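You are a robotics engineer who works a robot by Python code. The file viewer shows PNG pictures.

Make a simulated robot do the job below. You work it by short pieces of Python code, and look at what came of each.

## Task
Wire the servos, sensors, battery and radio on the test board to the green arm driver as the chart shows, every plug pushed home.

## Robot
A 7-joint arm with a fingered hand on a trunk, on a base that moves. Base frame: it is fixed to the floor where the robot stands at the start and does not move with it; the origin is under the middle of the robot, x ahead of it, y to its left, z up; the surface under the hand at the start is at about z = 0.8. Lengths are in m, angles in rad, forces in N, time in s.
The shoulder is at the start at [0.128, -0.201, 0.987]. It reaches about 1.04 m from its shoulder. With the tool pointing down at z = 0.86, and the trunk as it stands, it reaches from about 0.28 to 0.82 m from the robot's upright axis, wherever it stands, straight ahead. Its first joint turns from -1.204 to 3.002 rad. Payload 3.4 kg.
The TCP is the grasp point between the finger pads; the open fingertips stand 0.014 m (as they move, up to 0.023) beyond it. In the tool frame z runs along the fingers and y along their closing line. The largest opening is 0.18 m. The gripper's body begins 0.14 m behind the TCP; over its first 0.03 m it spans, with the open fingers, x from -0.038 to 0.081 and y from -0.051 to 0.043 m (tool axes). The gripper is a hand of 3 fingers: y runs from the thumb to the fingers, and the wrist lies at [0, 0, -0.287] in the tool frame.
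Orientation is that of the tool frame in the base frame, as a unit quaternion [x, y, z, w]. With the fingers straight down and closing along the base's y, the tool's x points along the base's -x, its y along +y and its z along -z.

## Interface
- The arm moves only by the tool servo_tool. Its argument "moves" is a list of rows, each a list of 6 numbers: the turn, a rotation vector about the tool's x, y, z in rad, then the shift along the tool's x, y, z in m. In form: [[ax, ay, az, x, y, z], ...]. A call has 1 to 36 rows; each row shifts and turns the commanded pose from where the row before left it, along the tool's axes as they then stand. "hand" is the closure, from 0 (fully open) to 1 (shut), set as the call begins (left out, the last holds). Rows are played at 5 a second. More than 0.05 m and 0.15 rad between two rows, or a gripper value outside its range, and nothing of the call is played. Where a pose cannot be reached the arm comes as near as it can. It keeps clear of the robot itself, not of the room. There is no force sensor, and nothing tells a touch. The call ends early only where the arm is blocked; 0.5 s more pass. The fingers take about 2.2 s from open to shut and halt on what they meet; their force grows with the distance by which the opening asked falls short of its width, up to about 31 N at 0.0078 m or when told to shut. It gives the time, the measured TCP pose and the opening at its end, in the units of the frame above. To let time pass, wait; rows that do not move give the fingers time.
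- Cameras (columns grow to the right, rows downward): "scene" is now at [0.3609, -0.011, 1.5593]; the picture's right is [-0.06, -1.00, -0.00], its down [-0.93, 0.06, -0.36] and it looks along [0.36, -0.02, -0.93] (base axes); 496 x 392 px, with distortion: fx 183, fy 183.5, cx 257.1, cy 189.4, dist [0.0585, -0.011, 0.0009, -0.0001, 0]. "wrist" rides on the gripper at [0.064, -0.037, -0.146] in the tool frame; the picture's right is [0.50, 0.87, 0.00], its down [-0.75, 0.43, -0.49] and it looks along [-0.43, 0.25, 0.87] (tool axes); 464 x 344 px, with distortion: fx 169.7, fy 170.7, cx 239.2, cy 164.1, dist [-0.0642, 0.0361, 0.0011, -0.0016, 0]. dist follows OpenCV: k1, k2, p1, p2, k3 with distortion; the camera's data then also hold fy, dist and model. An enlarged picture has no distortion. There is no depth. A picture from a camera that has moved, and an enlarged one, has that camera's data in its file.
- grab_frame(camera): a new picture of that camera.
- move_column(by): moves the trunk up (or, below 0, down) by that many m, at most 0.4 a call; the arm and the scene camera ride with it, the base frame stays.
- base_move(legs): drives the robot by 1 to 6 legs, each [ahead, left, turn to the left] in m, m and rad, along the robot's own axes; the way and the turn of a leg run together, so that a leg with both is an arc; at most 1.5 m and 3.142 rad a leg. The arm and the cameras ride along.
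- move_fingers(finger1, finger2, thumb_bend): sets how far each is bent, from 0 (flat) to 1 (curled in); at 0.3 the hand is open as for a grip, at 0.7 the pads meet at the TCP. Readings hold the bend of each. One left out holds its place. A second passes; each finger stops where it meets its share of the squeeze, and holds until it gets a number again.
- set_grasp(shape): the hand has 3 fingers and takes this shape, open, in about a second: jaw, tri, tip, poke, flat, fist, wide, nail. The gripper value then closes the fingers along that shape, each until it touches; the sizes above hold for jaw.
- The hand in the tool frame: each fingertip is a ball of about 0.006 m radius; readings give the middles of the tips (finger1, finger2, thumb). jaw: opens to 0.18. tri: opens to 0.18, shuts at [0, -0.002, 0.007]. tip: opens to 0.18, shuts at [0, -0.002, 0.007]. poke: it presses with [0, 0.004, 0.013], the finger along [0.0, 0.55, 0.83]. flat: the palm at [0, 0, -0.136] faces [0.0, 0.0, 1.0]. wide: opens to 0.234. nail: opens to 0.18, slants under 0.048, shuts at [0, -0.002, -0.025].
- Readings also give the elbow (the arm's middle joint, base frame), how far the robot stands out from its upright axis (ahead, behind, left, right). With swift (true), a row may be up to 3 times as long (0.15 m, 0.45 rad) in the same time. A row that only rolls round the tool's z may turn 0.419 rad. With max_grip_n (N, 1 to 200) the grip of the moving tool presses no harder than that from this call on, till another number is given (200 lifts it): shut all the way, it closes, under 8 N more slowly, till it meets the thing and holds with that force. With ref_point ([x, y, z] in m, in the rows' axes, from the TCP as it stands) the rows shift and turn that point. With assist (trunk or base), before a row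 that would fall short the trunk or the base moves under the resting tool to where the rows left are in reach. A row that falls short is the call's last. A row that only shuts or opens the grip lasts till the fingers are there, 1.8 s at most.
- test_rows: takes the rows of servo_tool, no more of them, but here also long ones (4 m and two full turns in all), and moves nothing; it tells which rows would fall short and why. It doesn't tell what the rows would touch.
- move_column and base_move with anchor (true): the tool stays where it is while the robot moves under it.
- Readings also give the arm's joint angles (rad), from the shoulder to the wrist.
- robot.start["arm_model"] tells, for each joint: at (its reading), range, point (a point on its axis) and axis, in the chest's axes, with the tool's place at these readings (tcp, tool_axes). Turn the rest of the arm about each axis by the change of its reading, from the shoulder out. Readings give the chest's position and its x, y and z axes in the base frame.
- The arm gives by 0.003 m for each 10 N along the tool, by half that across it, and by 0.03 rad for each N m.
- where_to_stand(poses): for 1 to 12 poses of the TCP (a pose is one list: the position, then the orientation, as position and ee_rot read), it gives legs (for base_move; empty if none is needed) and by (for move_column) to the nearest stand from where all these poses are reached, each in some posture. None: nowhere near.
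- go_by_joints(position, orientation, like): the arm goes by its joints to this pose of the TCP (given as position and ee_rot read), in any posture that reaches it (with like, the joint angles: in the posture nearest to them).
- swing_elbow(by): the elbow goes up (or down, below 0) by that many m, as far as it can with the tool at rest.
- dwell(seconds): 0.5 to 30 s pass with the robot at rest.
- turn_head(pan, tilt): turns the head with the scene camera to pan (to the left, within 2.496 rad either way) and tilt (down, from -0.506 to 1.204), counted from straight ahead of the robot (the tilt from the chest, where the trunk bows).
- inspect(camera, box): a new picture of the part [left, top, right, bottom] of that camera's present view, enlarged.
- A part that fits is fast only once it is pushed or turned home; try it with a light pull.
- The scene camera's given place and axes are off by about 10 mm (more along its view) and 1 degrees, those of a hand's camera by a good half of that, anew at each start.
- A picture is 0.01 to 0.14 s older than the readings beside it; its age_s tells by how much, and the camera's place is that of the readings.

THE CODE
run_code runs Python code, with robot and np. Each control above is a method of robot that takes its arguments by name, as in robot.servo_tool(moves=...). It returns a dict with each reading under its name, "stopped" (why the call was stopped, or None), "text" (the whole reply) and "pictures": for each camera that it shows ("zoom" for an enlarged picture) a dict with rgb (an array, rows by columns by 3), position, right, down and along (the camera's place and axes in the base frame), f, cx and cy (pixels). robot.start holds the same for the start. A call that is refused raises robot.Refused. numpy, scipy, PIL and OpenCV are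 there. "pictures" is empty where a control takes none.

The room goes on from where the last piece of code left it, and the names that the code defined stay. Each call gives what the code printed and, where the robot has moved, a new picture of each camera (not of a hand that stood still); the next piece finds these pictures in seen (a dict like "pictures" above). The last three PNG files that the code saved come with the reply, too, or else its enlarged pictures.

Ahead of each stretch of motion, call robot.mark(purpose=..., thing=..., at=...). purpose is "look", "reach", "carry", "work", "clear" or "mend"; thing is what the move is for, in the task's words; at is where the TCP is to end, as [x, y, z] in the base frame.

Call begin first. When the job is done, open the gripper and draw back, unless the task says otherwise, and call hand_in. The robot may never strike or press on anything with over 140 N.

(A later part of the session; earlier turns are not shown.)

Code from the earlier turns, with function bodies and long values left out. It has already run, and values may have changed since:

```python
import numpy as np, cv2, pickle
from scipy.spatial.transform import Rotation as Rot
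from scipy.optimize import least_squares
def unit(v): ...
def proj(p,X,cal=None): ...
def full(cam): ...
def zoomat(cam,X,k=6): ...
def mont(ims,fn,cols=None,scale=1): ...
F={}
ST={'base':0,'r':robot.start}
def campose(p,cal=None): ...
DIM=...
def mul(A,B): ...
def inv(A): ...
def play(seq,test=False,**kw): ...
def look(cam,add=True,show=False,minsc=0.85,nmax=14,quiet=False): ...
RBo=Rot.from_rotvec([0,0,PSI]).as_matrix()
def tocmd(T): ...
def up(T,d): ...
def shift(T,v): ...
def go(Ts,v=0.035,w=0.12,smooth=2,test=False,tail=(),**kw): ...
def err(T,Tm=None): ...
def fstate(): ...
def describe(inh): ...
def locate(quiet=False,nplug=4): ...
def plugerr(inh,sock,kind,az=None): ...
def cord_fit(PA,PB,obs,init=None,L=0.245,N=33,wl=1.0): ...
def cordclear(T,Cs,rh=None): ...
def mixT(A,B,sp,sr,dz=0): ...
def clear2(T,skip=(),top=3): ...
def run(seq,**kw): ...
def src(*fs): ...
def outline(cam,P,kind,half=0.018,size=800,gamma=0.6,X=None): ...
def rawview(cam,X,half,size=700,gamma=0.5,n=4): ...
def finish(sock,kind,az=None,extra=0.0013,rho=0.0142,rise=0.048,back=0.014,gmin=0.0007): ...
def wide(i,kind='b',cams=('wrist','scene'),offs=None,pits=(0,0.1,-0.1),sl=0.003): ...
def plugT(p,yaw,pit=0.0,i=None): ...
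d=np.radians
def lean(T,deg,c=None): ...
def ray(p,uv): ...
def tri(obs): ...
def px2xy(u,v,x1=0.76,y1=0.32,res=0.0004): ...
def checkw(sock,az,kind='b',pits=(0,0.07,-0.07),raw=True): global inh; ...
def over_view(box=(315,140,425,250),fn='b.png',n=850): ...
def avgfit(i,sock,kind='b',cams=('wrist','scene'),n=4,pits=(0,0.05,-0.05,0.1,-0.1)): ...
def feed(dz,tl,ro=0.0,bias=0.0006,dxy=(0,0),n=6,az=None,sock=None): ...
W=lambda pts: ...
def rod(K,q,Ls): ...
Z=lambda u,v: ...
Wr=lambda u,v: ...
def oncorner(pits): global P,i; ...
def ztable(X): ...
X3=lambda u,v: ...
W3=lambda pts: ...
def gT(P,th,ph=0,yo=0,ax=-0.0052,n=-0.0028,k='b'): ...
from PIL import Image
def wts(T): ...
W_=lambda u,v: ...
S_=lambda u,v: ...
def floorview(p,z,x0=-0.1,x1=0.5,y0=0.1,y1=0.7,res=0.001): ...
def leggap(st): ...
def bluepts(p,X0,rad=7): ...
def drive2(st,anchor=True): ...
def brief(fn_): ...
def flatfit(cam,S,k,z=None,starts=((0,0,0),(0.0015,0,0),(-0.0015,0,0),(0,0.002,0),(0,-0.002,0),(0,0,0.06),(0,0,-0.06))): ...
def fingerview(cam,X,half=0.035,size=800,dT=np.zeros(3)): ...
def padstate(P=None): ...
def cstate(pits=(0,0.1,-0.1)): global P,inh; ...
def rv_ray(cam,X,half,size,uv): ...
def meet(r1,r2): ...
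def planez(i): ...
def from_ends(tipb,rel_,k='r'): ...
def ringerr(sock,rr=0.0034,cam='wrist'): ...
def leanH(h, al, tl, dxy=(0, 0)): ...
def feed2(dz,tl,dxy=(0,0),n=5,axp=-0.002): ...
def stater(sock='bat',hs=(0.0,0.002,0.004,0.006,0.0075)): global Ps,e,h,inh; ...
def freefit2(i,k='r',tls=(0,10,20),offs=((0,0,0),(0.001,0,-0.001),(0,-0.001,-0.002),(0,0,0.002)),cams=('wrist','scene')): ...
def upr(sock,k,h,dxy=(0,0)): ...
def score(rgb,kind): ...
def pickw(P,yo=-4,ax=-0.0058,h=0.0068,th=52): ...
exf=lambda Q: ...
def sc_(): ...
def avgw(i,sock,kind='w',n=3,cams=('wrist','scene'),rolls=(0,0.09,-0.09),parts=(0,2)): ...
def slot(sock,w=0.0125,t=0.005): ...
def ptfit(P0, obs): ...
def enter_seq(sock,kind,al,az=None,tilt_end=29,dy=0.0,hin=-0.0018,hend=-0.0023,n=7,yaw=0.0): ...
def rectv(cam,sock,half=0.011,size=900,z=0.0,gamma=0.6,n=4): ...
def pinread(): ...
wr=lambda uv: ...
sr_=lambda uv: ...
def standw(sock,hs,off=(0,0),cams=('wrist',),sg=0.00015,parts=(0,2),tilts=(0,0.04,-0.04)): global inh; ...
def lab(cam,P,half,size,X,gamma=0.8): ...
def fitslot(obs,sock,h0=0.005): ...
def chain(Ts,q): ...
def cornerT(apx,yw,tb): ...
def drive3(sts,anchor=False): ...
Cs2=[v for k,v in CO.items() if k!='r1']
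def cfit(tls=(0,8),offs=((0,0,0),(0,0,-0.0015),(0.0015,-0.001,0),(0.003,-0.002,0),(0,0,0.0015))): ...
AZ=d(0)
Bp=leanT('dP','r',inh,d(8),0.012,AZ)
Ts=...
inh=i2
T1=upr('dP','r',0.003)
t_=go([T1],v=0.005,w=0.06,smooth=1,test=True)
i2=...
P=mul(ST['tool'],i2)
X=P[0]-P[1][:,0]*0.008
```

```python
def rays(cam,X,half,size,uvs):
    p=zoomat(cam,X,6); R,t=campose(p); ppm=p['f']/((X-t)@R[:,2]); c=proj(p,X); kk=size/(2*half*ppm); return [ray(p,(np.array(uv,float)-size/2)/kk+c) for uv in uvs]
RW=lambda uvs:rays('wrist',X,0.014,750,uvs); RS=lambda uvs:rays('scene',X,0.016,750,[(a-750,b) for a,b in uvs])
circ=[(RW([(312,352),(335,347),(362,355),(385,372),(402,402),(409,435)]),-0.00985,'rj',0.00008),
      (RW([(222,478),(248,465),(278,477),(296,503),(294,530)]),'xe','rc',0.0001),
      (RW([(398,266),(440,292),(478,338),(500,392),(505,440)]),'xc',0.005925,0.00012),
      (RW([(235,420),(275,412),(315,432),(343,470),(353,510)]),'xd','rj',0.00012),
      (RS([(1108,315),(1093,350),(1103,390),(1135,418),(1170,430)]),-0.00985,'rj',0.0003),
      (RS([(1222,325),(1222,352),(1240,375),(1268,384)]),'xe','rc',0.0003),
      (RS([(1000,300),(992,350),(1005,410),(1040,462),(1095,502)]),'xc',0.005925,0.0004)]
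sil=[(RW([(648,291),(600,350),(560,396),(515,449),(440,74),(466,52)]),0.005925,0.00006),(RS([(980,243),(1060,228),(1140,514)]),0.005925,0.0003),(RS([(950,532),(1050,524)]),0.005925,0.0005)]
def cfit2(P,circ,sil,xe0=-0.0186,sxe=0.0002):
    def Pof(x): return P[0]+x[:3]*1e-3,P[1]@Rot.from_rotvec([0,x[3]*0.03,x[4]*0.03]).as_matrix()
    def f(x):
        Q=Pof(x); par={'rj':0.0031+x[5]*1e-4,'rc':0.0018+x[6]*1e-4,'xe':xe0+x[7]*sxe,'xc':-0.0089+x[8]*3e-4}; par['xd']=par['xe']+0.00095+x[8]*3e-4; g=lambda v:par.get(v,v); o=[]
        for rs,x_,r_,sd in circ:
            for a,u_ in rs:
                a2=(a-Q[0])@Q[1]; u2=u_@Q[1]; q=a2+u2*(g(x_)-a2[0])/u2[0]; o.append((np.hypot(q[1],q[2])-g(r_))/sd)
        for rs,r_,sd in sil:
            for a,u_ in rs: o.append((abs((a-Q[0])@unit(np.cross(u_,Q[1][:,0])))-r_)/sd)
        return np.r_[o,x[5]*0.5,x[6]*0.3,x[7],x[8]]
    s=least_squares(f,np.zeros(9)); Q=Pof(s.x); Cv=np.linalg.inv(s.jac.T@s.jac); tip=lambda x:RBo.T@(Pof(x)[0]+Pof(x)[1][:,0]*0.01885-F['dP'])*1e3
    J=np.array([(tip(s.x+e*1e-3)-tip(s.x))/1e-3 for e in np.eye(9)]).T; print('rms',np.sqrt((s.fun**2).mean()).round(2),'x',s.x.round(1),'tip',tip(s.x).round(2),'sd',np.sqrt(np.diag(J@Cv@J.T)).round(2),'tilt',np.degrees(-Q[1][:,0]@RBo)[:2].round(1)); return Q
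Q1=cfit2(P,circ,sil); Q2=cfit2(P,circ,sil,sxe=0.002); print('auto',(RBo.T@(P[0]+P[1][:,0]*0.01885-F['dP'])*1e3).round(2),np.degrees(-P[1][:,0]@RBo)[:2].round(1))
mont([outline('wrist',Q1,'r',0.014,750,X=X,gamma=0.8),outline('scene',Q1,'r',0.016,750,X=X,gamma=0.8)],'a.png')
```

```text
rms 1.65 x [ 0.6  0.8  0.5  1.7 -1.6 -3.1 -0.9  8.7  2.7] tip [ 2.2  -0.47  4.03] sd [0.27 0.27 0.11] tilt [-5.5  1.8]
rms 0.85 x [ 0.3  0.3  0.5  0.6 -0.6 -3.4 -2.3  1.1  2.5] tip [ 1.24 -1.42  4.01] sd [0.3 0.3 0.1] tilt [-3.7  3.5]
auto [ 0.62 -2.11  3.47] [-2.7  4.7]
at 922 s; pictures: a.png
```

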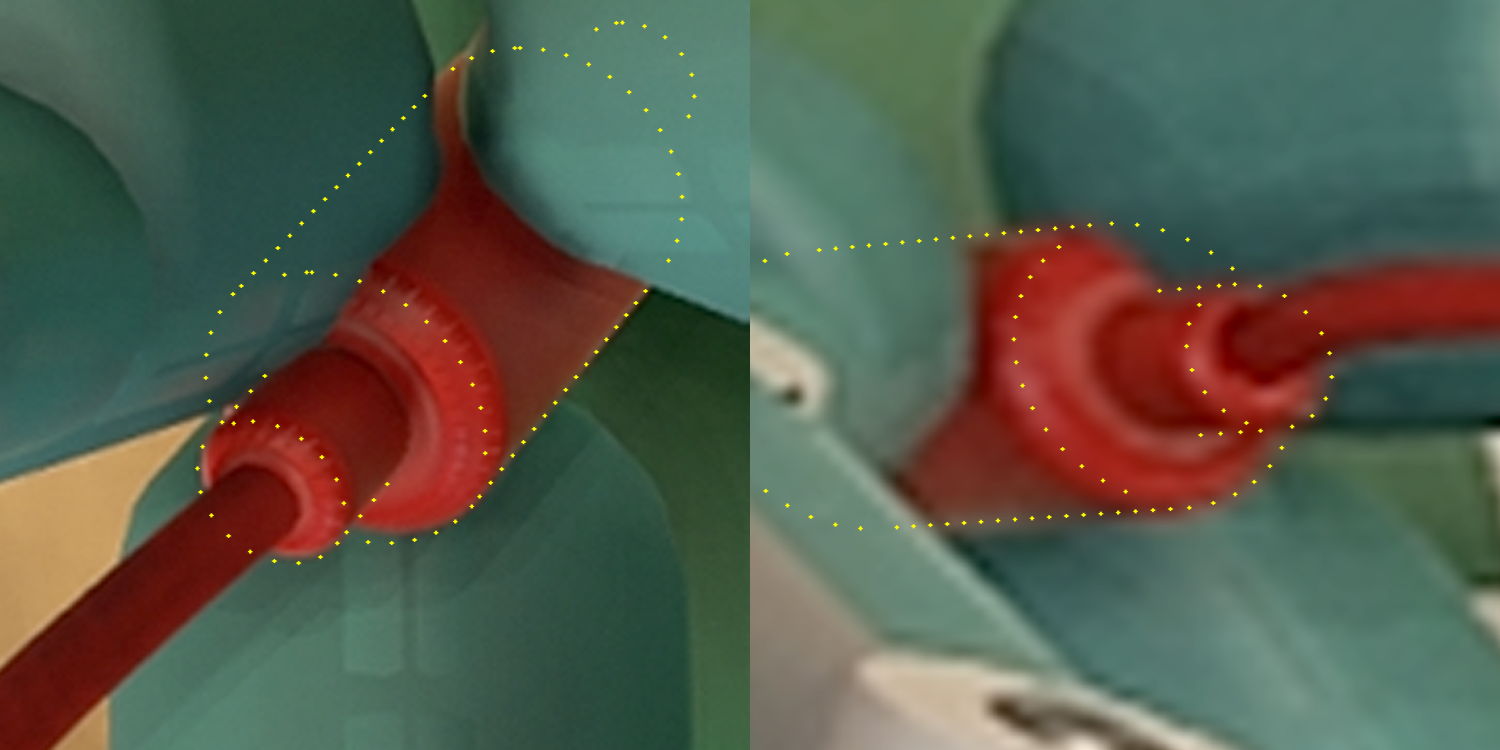

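```python
def blend(Pa,Pb,w):
    a=unit(Pa[1][:,0]*(1-w)+Pb[1][:,0]*w); l_=unit(Pa[1][:,1]-a*(a@Pa[1][:,1])); return Pa[0]*(1-w)+Pb[0]*w,np.stack([a,l_,np.cross(a,l_)],1)
inh=planez(mul(inv(ST['tool']),blend(P,Q2,0.65))); describe(inh); T1=upr('dP','r',0.001)
print(np.degrees(np.arctan2(T1[1][1,2],T1[1][0,2])),clear2(up(T1,-0.006)),cordclear(up(T1,-0.006),Cs2,[0.011]*3)); t_=go([up(T1,0.001),T1],v=0.003,w=0.04,smooth=1,test=True); print(t_)
if t_.startswith('every'):
    robot.mark(purpose='work',thing='push the red plug into POWER',at=[float(x) for x in upr('dP','r',-0.009)[0]])
    go([up(T1,0.001),T1],v=0.003,w=0.04,smooth=1); fstate(); locate(); look('scene',add=False,quiet=True); err(T1); plugerr(inh,'dP','r',AZ)
    i2=planez(avgfit(inh,'dP','r')); describe(i2); plugerr(i2,'dP','r',AZ); print(clear2(ST['tool']))
    P=mul(ST['tool'],i2); X=P[0]-P[1][:,0]*0.008; mont([outline('wrist',P,'r',0.014,750,X=X,gamma=0.8),outline('scene',P,'r',0.016,750,X=X,gamma=0.8)],'a.png')
```

```text
theta 28.4 z in plug [ 0.88  0.   -0.48] tips in plug mm [[4.5, 6.0, 5.8], [-0.4, -8.0, -3.9], [-3.7, 6.2, -4.9]]
7.847797816046766 [(3.0, 'driver', 'f1.47'), (8.3, 'driver', 'f2.0'), (11.8, 'driver', 'th.0')] (np.float64(18.6), 'f2.30', np.float64(121.25))
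every row is in reach
rows 5 t 923.0 read-cmd mm [-9.3  0.8 -7.2] mrad [-11.   6.  -2.] gap 0.0094 bend [0.69, 0.68, 0.69] elbow z 0.8923
t 923.0 bend [0.69, 0.68, 0.69] rho [9.5, 10.8, 6.6] lat [-1.4, 0.0, 0.1] z [6.6 7.6 4.5]
locate 1 ['radT', 'batT', 'snlS'] rms 0.09 sd [0.35 0.12 0.24] vis-read mm [ 1.3  0.9 -1.5] mrad [ 4. -1.  0.]
tool-aim mm [-0.39 -0.96 -0.19] mrad [-2.  4. -0.]
dP tip off mm [-0.59 -0.95] tip h 0.8 face h 9.8 tilt/yaw deg [-0.1  0.2  7.8]
38 tip mean [-0.01  0.4   0.2 ] sd [0.16 0.19 0.05]
theta 27.5 z in plug [ 0.89  0.   -0.46] tips in plug mm [[3.6, 7.2, 5.7], [0.1, -8.5, -3.3], [-4.5, 6.3, -5.2]]
dP tip off mm [-0.01  0.4 ] tip h 0.2 face h 9.19 tilt/yaw deg [ 2.  -0.8  3.8]
[(8.9, 'driver', 'f1.47'), (13.5, 'driver', 'f2.0'), (17.5, 'driver', 'th.0')]
at 923 s; pictures: scene, wrist, a.png
```

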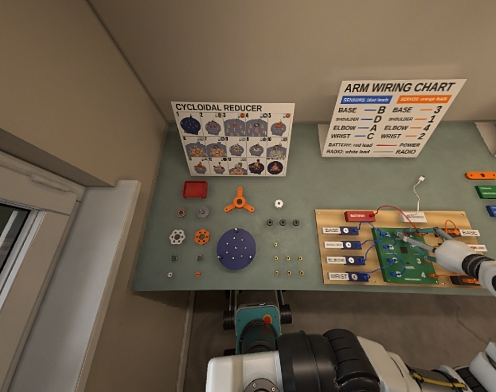

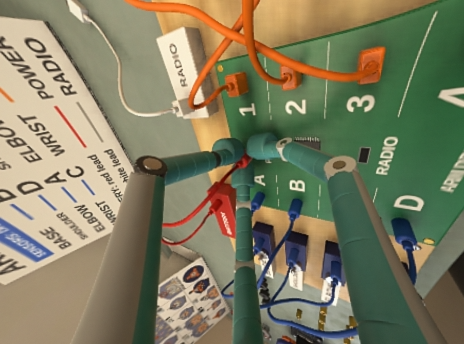

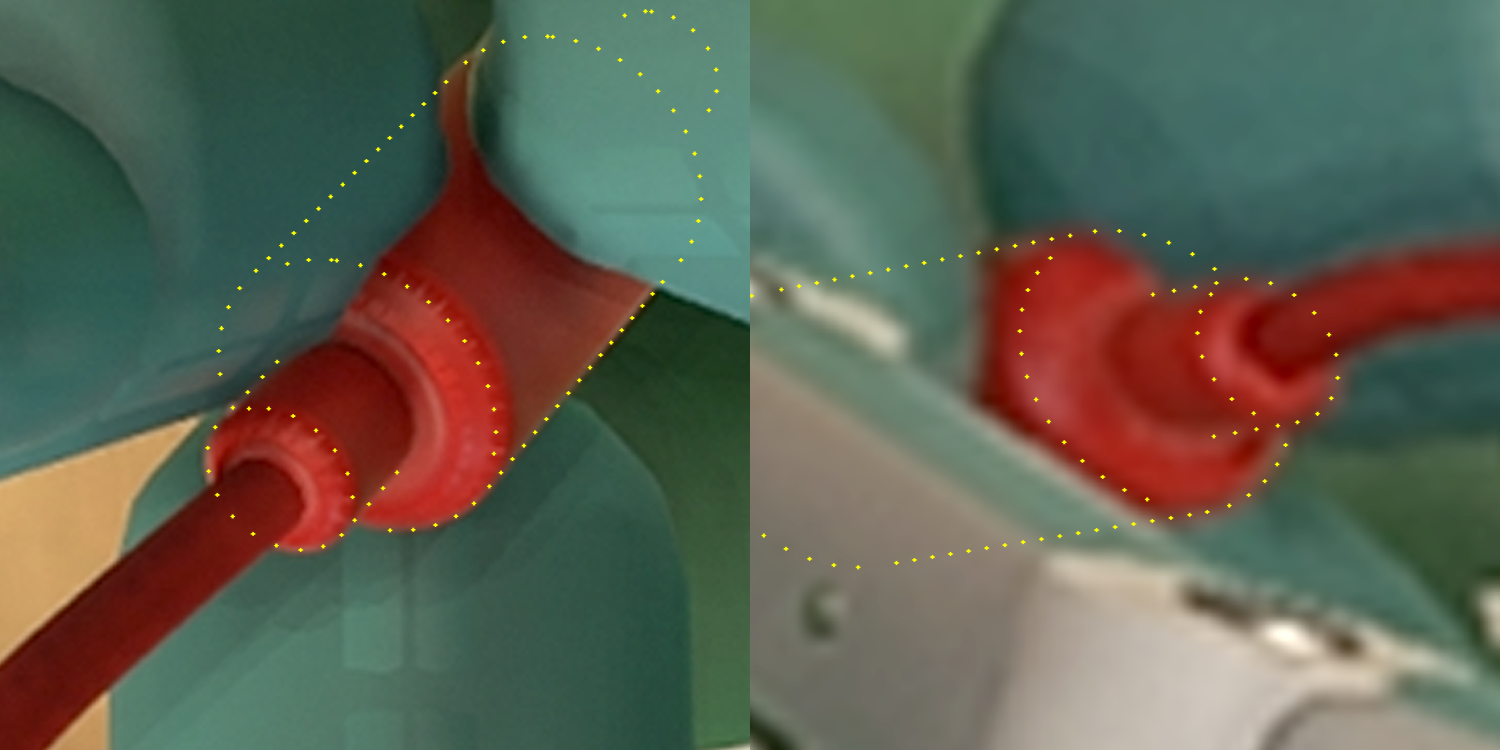

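```python
Pa=mul(ST['tool'],inh); inh=planez(mul(inv(ST['tool']),blend(Pa,P,0.55))); plugerr(inh,'dP','r',AZ); Z0=ST['err'][0][2]
seq=[upr('dP','r',h_) for h_ in (0.0003,-0.0007,-0.0018,-0.003)]
run(seq,max_grip_n=16); fstate(); print('give',round((ST['err'][0][2]-Z0)*1e3,1)); locate(); look('scene',add=False,quiet=True); plugerr(inh,'dP','r',AZ)
i2=planez(avgfit(inh,'dP','r')); describe(i2); plugerr(i2,'dP','r',AZ); print(clear2(ST['tool']))
P=mul(ST['tool'],i2); X=P[0]-P[1][:,0]*0.004; mont([outline('wrist',P,'r',0.018,750,X=X,gamma=0.8),outline('scene',P,'r',0.022,750,X=X,gamma=0.8)],'a.png')
```

```text
dP tip off mm [-0.27 -0.21] tip h 0.46 face h 9.46 tilt/yaw deg [ 1.1 -0.4  5.7]
rows 4 t 924.1 read-cmd mm [-9.9 -0.3 -5.9] mrad [-8.  1. -4.] gap 0.0099 bend [0.69, 0.68, 0.68] elbow z 0.8923
t 924.1 bend [0.69, 0.68, 0.68] rho [9.5, 10.8, 6.6] lat [-1.4, 0.0, 0.1] z [6.6 7.6 4.5]
give 1.3
locate 1 ['radT', 'batT', 'snlS'] rms 0.17 sd [0.36 0.12 0.25] vis-read mm [ 1.4  1.5 -0.9] mrad [3. 1. 2.]
dP tip off mm [-0.37 -0.38] tip h -1.09 face h 7.91 tilt/yaw deg [ 0.1 -0.2  5.7]
50 tip mean [-0.12  0.08 -1.16] sd [0.1  0.11 0.02]
theta 27.3 z in plug [ 0.89  0.   -0.46] tips in plug mm [[4.0, 7.2, 6.0], [0.1, -8.0, -3.7], [-4.1, 7.0, -5.0]]
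dP tip off mm [-0.12  0.08] tip h -1.16 face h 7.84 tilt/yaw deg [-0.4 -0.7  6.6]
[(7.5, 'driver', 'f1.47'), (11.8, 'driver', 'f2.0'), (16.1, 'driver', 'th.0')]
at 924 s; pictures: scene, wrist, a.png
```

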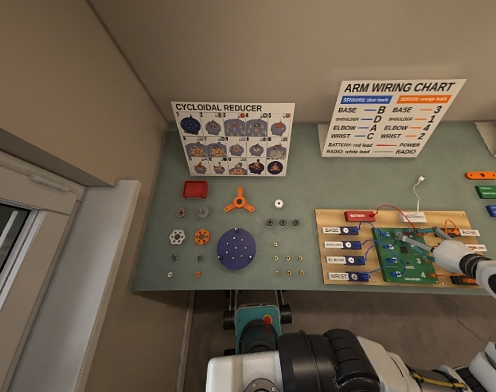

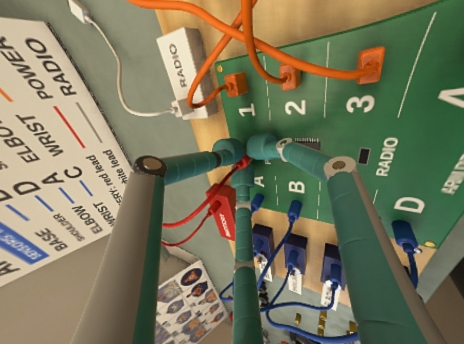

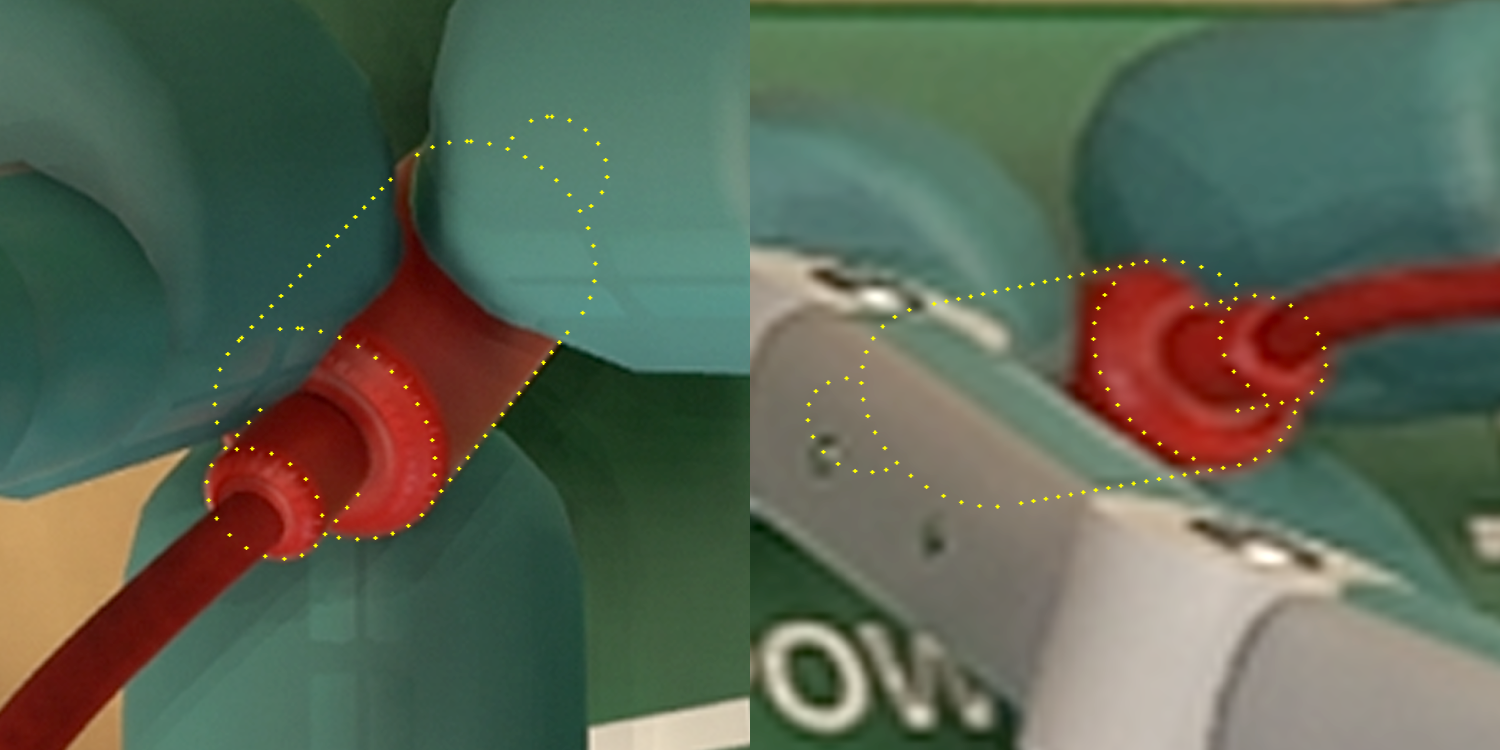

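```python
inh=i2; A=ST['tool']
run([shift(A,RBo@np.array([0.0001,0.0,-z])) for z in (0.0012,0.0025,0.0038,0.0052,0.0065)]); stater('dP',hs=(0.002,0.0035,0.005,0.0065,0.008))
```

```text
rows 5 t 925.3 read-cmd mm [-9.1  1.1 -3.2] mrad [-8. -1. -1.] gap 0.0098 bend [0.69, 0.68, 0.68] elbow z 0.8874
t 925.3 bend [0.69, 0.68, 0.68] rho [10.0, 10.8, 6.6] lat [-1.1, 0.0, 0.1] z [6.4 7.6 4.5]
arm gives 4.0 chest [0.0416, 0.4839, 0.9915]
locate 1 ['radT', 'batT', 'snlS'] rms 0.09 sd [0.34 0.12 0.24] vis-read mm [ 0.3  0.4 -1.2] mrad [2. 0. 0.]
dP face h 4.04 expected 3.8 tilt [-0.7  0.1] [53, 38] [(55, np.float64(4.0)), (54, np.float64(4.1)), (54, np.float64(4.1)), (54, np.float64(4.1)), (53, np.float64(4.1)), (53, np.float64(4.2))]
rear off mm [-0.31  0.47] gap if upright 4.05
theta 27.5 z in plug [ 0.89  0.15 -0.44] tips in plug mm [[4.2, 4.6, 8.7], [0.3, -6.6, -5.6], [-3.9, 8.0, -2.3]]
[(3.4, 'driver', 'f1.47'), (7.8, 'driver', 'f2.0'), (12.1, 'driver', 'th.0')]
theta 27.5 z in plug [ 0.89  0.   -0.46] tips in plug mm [[4.2, 7.2, 6.8], [0.3, -8.1, -3.3], [-3.9, 6.9, -4.7]]
tool centre in plug [ 0.6  2.6 -1.4] tilt 28.2 az 6
at 925 s; pictures: scene, wrist, a.png
```

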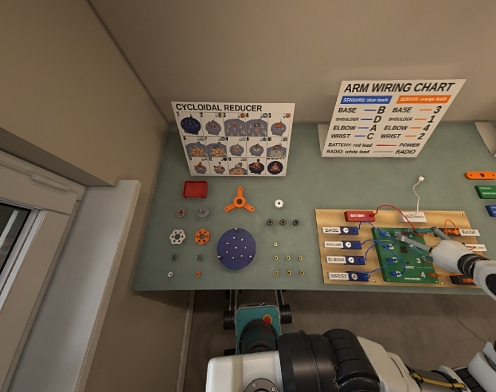

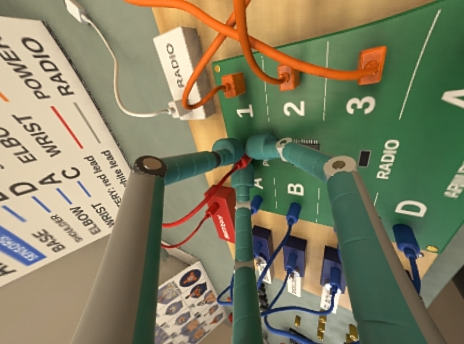

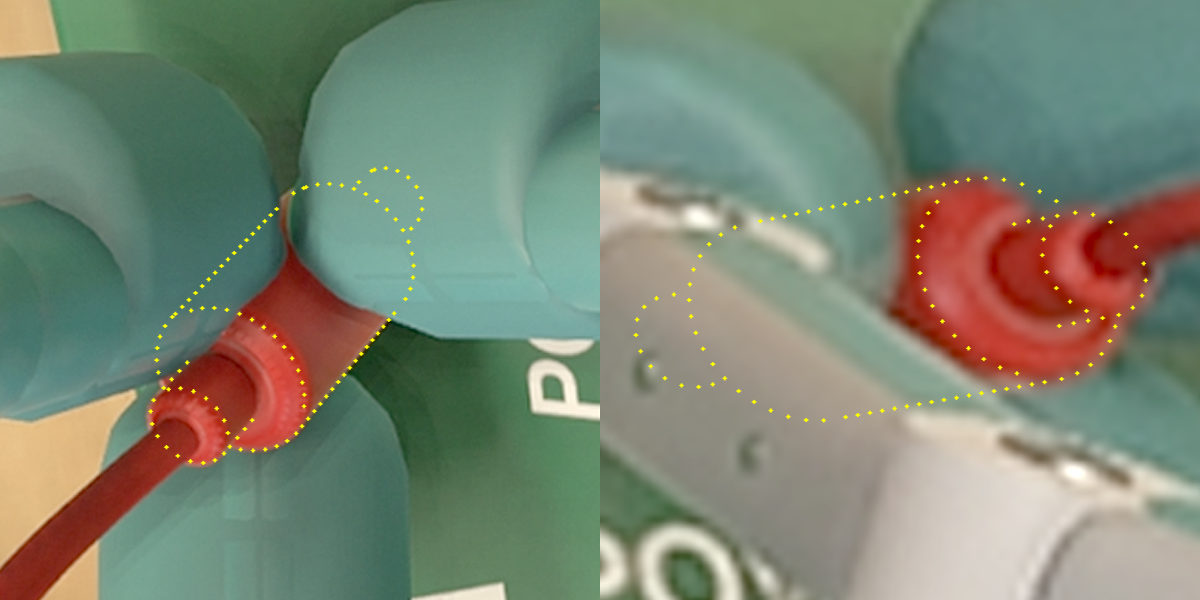

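```python
seq=feed2(0.0042,d(5),(0.0,-0.0002),n=4,axp=-0.002); print(clear2(seq[-1]),np.degrees(np.arccos(-seq[-1][1][2,2])),cordclear(seq[-1],Cs2,[0.011]*3)); t_=play([tocmd(T) for T in seq],test=True); print(t_)
if t_.startswith('every') and np.degrees(np.arccos(-seq[-1][1][2,2]))<27:
    run(seq); stater('dP',hs=(-0.001,0.0005,0.002,0.0035))
```

```text
[(0.0, 'driver', 'f1.0'), (3.3, 'driver', 'f2.0'), (7.5, 'driver', 'th.0')] 23.205122062297384 (np.float64(19.8), 'f2.30', np.float64(121.25))
every row is in reach
rows 4 t 926.5 read-cmd mm [-9.8  2.  -5. ] mrad [-4. -6. -1.] gap 0.0099 bend [0.69, 0.68, 0.68] elbow z 0.9046
t 926.5 bend [0.69, 0.68, 0.68] rho [8.4, 10.6, 6.6] lat [-2.0, 1.4, 0.1] z [5.9 6.7 4.5]
arm gives 2.2 chest [0.0418, 0.484, 0.9914]
locate 1 ['radT', 'batT', 'snlB'] rms 0.1 sd [0.47 0.16 0.24] vis-read mm [ 1.8 -0.3 -0.1] mrad [ 2.  1. -0.]
dP face h -0.18 expected -0.9 tilt [2.4 0.3] [50, 26] [(47, np.float64(-0.2)), (41, np.float64(0.6)), (41, np.float64(0.8)), (35, np.float64(2.2)), (25, np.float64(3.8)), (23, np.float64(3.5))]
rear off mm [0.94 0.16] gap if upright -0.18
theta 25.9 z in plug [ 0.9   0.13 -0.42] tips in plug mm [[3.6, 4.9, 7.6], [-0.3, -6.2, -6.3], [-3.0, 7.8, -2.4]]
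[(0.2, 'driver', 'f1.0'), (3.4, 'driver', 'f2.0'), (6.7, 'driver', 'th.0')]
theta 25.9 z in plug [ 0.9   0.   -0.44] tips in plug mm [[3.6, 7.0, 5.8], [-0.3, -7.9, -4.1], [-3.0, 6.7, -4.6]]
tool centre in plug [ 1.4  2.3 -1.3] tilt 23.5 az 6
at 927 s; pictures: scene, wrist, a.png
```

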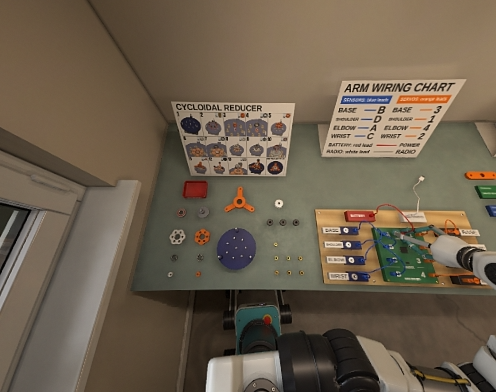

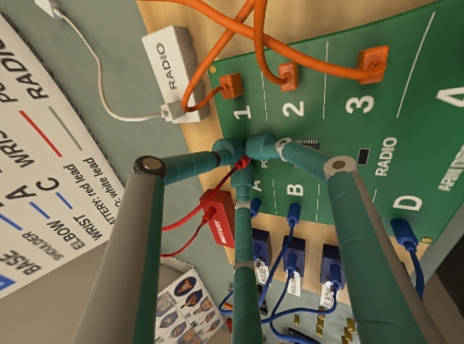

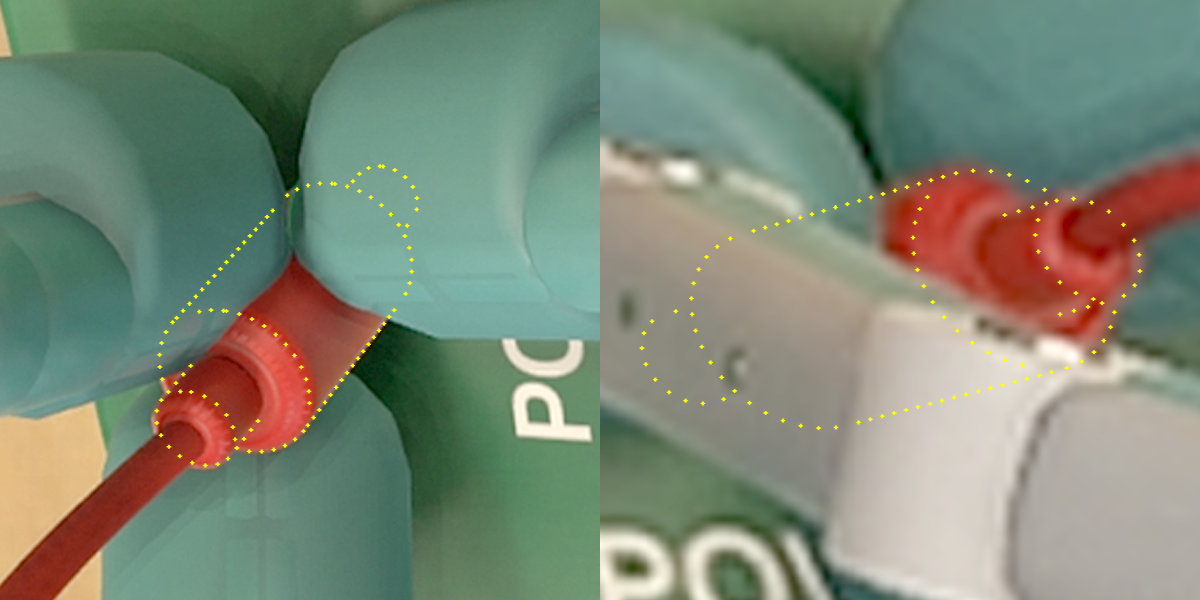

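```python
A=ST['tool']; z0=ST['err'][0][2]; run([up(A,-0.0013),up(A,-0.0026)]); print('extra give',round((ST['err'][0][2]-z0)*1e3,1)); stater('dP',hs=(-0.0015,-0.0005,0.0005,0.0015))
```

```text
rows 2 t 927.1 read-cmd mm [-10.    2.   -2.9] mrad [-5. -4. -1.] gap 0.01 bend [0.69, 0.68, 0.68] elbow z 0.9046
extra give 2.1
t 927.1 bend [0.69, 0.68, 0.68] rho [8.4, 10.6, 6.6] lat [-2.0, 1.4, 0.1] z [5.9 6.7 4.5]
arm gives 4.3 chest [0.0418, 0.4842, 0.9915]
locate 1 ['radT', 'batT', 'snlB'] rms 0.3 sd [0.49 0.16 0.24] vis-read mm [ 1.9 -0.3 -0.1] mrad [ 1.  1. -0.]
dP face h -0.44 expected -0.7 tilt [2.3 0.2] [53, 26] [(50, np.float64(-0.4)), (46, np.float64(-0.0)), (44, np.float64(0.0)), (43, np.float64(0.1))]
rear off mm [0.84 0.17] gap if upright -0.44
theta 25.7 z in plug [ 0.9   0.13 -0.41] tips in plug mm [[3.8, 4.9, 7.7], [0.0, -6.2, -6.2], [-2.7, 7.8, -2.3]]
[(-0.3, 'driver', 'f1.0'), (2.9, 'driver', 'f2.0'), (6.2, 'driver', 'th.0')]
theta 25.7 z in plug [ 0.9   0.   -0.43] tips in plug mm [[3.8, 7.1, 5.8], [0.0, -7.9, -4.0], [-2.7, 6.7, -4.6]]
tool centre in plug [ 1.7  2.3 -1.2] tilt 23.4 az 6
at 927 s; pictures: scene, wrist, a.png
```

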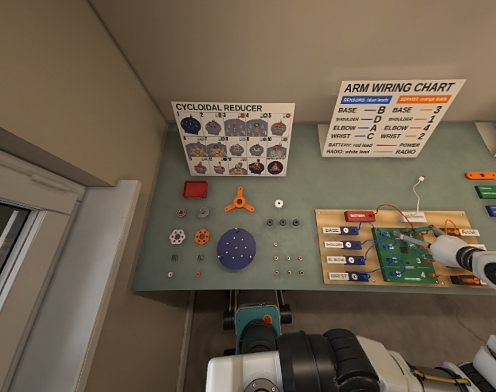

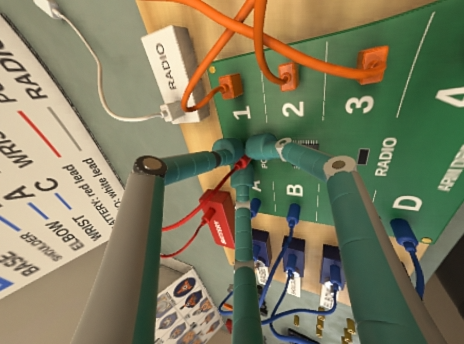

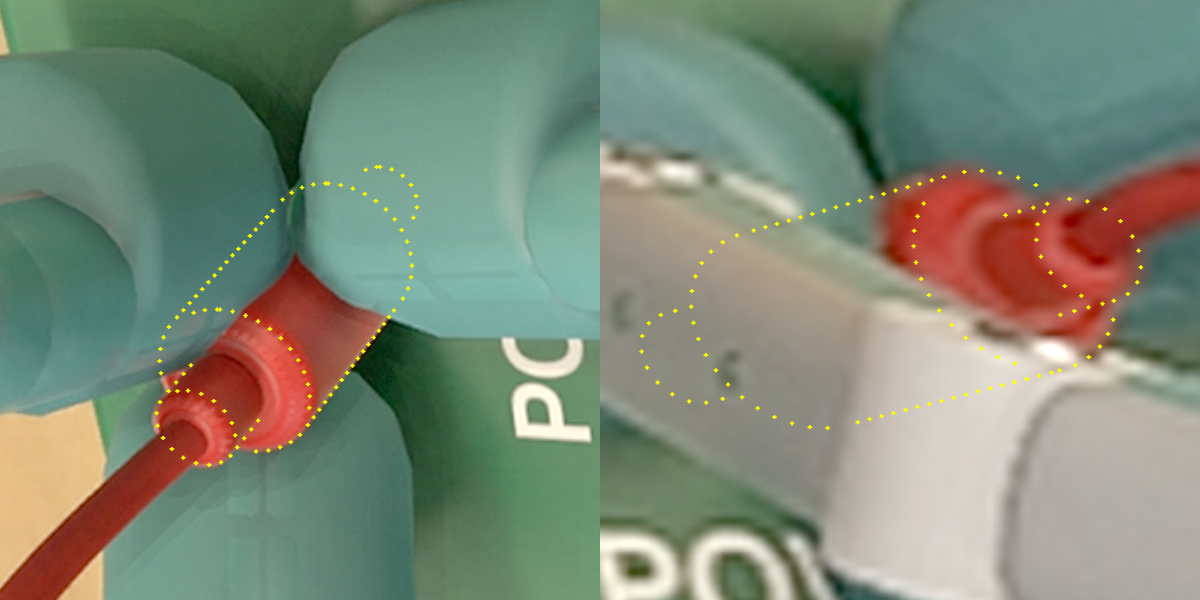

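```python
ST['tool']=up(ST['tool'],0.0021)
ok=finish('dP','r',az=d(6),rho=0.017,back=0.014,rise=0.052); print(ok,ST['r']['joint angles'],ST['r']['elbow']); over_view((320,165,440,290),'b.png',1000)
```

```text
rows 1 t 927.4 read-cmd mm [-8.6  2.4 -0.7] mrad [-6. -5. -1.] gap 0.0099 bend [0.69, 0.68, 0.68] elbow z 0.9046
extra give 2.2
rows 4 t 928.8 read-cmd mm [-7.8  0.4 -8.1] mrad [-6.  4. -2.] gap 0.0079 bend [0.68, 0.68, 0.69] elbow z 0.9034
t 928.8 bend [0.68, 0.68, 0.69] rho [9.3, 11.4, 7.9] lat [-1.3, 0.7, -0.0] z [6.8 7.2 6.5]
rows 7 t 931.7 read-cmd mm [-9.6  2.5 -6. ] mrad [-6.  4. -2.] gap 0.0237 bend [0.65, 0.65, 0.65] elbow z 0.9369
locate 1 ['radT', 'batT', 'snlS'] rms 0.22 sd [0.52 0.17 0.32] vis-read mm [ 0.8  0.2 -1.8] mrad [1. 2. 1.]
dP seated: face h mm -0.16 off [ 0.08 -0.11] tilt/yaw [ 0.   2.4 -0.3] [135] scores [(108, np.float64(-0.2)), (108, np.float64(-0.2)), (108, np.float64(-0.3))]
dP seated: face h mm -0.29 off [ 0.11 -0.08] tilt/yaw [-0.   2.5 -1.2] [133, 64] scores [(170, np.float64(-0.3)), (170, np.float64(-0.3)), (169, np.float64(-0.3))]
True [-0.654, 1.194, 1.772, 1.944, -1.543, 1.902, 0.766] [0.0684, -0.0859, 0.9369]
at 932 s; pictures: scene, wrist, a.png, b.png
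```

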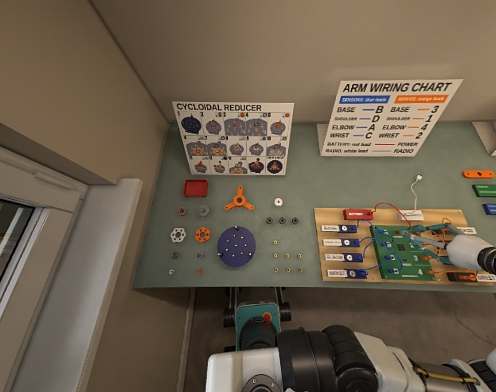

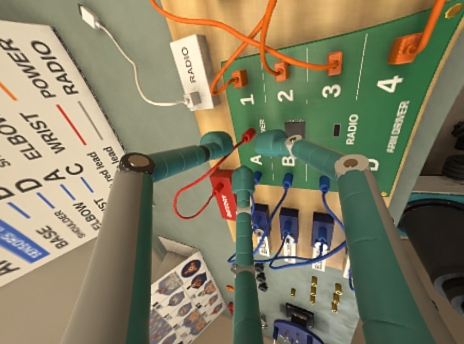

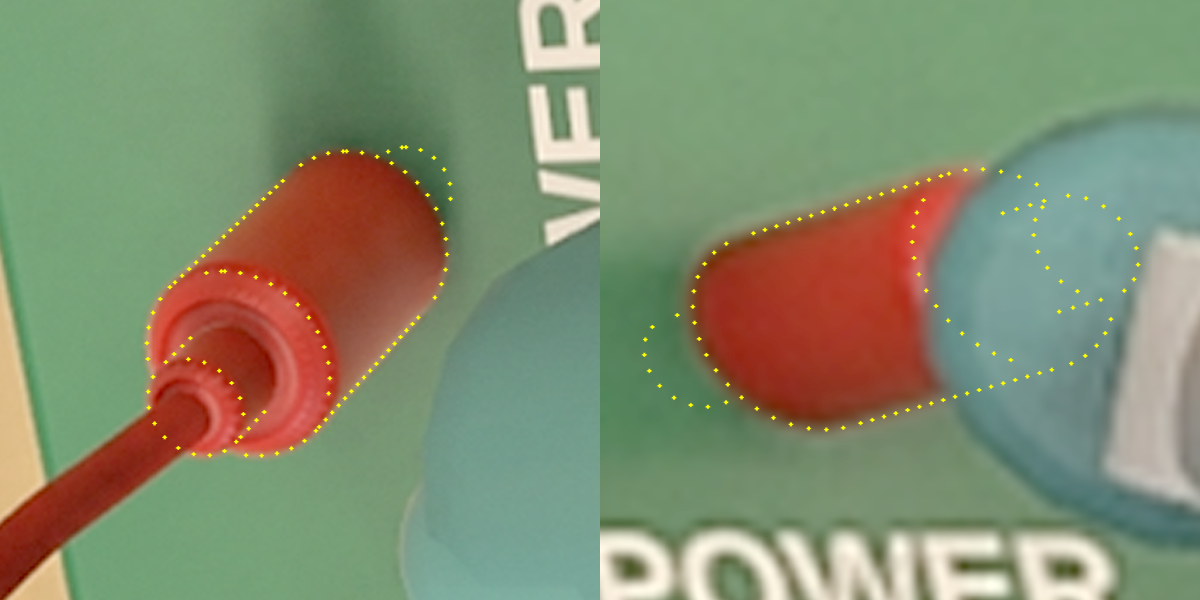

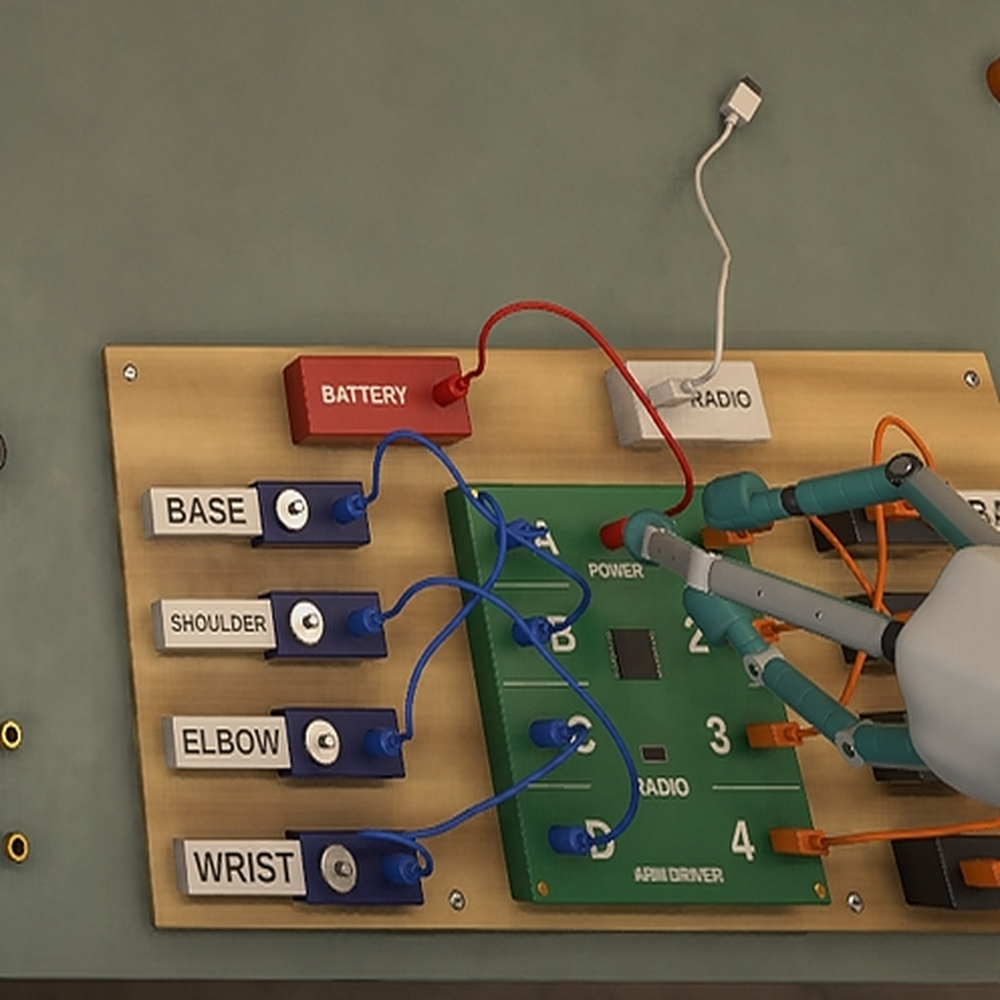

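```python
pW=full('wrist'); FS=full('scene'); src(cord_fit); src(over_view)
im=cv2.resize(pW['rgb'][0:260,60:320],None,fx=4,fy=4,interpolation=cv2.INTER_CUBIC)
for m in range(0,260,20):
    cv2.putText(im,str(m+60),(m*4,12),0,0.45,(255,255,0),1); cv2.putText(im,str(m),(0,m*4+4),0,0.45,(255,255,0),1)
Image.fromarray(im).save('a.png')
```

```text
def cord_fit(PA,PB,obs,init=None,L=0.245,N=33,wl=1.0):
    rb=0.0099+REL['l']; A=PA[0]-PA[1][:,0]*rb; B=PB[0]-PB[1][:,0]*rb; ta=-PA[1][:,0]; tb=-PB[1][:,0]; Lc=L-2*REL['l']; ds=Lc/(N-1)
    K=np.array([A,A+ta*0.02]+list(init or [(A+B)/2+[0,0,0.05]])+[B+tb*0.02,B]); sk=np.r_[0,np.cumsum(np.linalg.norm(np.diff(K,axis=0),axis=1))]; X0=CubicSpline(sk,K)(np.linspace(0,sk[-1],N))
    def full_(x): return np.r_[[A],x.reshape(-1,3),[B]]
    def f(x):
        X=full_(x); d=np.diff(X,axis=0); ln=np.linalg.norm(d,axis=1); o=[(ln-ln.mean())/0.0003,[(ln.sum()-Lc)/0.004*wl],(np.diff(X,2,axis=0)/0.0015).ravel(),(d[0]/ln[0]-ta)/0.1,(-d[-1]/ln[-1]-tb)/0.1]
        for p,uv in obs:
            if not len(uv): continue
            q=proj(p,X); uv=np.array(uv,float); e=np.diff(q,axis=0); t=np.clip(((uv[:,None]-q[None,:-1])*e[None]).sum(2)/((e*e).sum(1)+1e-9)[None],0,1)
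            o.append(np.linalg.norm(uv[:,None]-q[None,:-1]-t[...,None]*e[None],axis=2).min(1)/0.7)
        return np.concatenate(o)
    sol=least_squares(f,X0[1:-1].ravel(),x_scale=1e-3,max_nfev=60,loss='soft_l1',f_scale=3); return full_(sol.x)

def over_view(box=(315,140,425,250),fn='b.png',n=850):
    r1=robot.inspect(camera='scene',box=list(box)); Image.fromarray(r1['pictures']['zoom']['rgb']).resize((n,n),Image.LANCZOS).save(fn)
at 932 s; pictures: a.png
```

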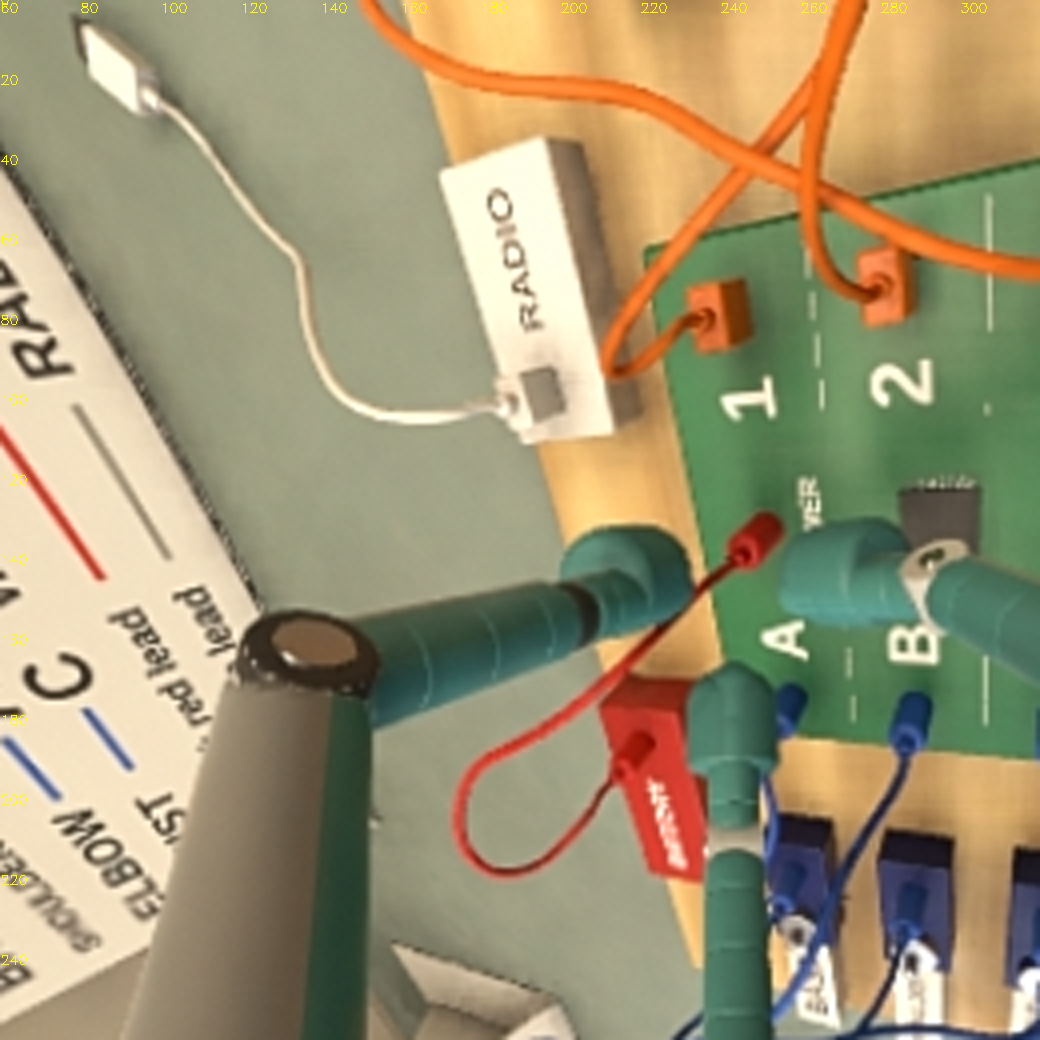

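```python
pS=zoomat('scene',np.array([0.56,0.0,0.85]),4); im=cv2.resize(pS['rgb'],None,fx=2.5,fy=2.5,interpolation=cv2.INTER_CUBIC)
for m in range(0,500,20):
    cv2.putText(im,str(m),(int(m*2.5),12),0,0.4,(255,255,0),1); cv2.putText(im,str(m),(0,int(m*2.5)+4),0,0.4,(255,255,0),1)
Image.fromarray(im).save('a.png')
```

```text
at 932 s; pictures: a.png
```

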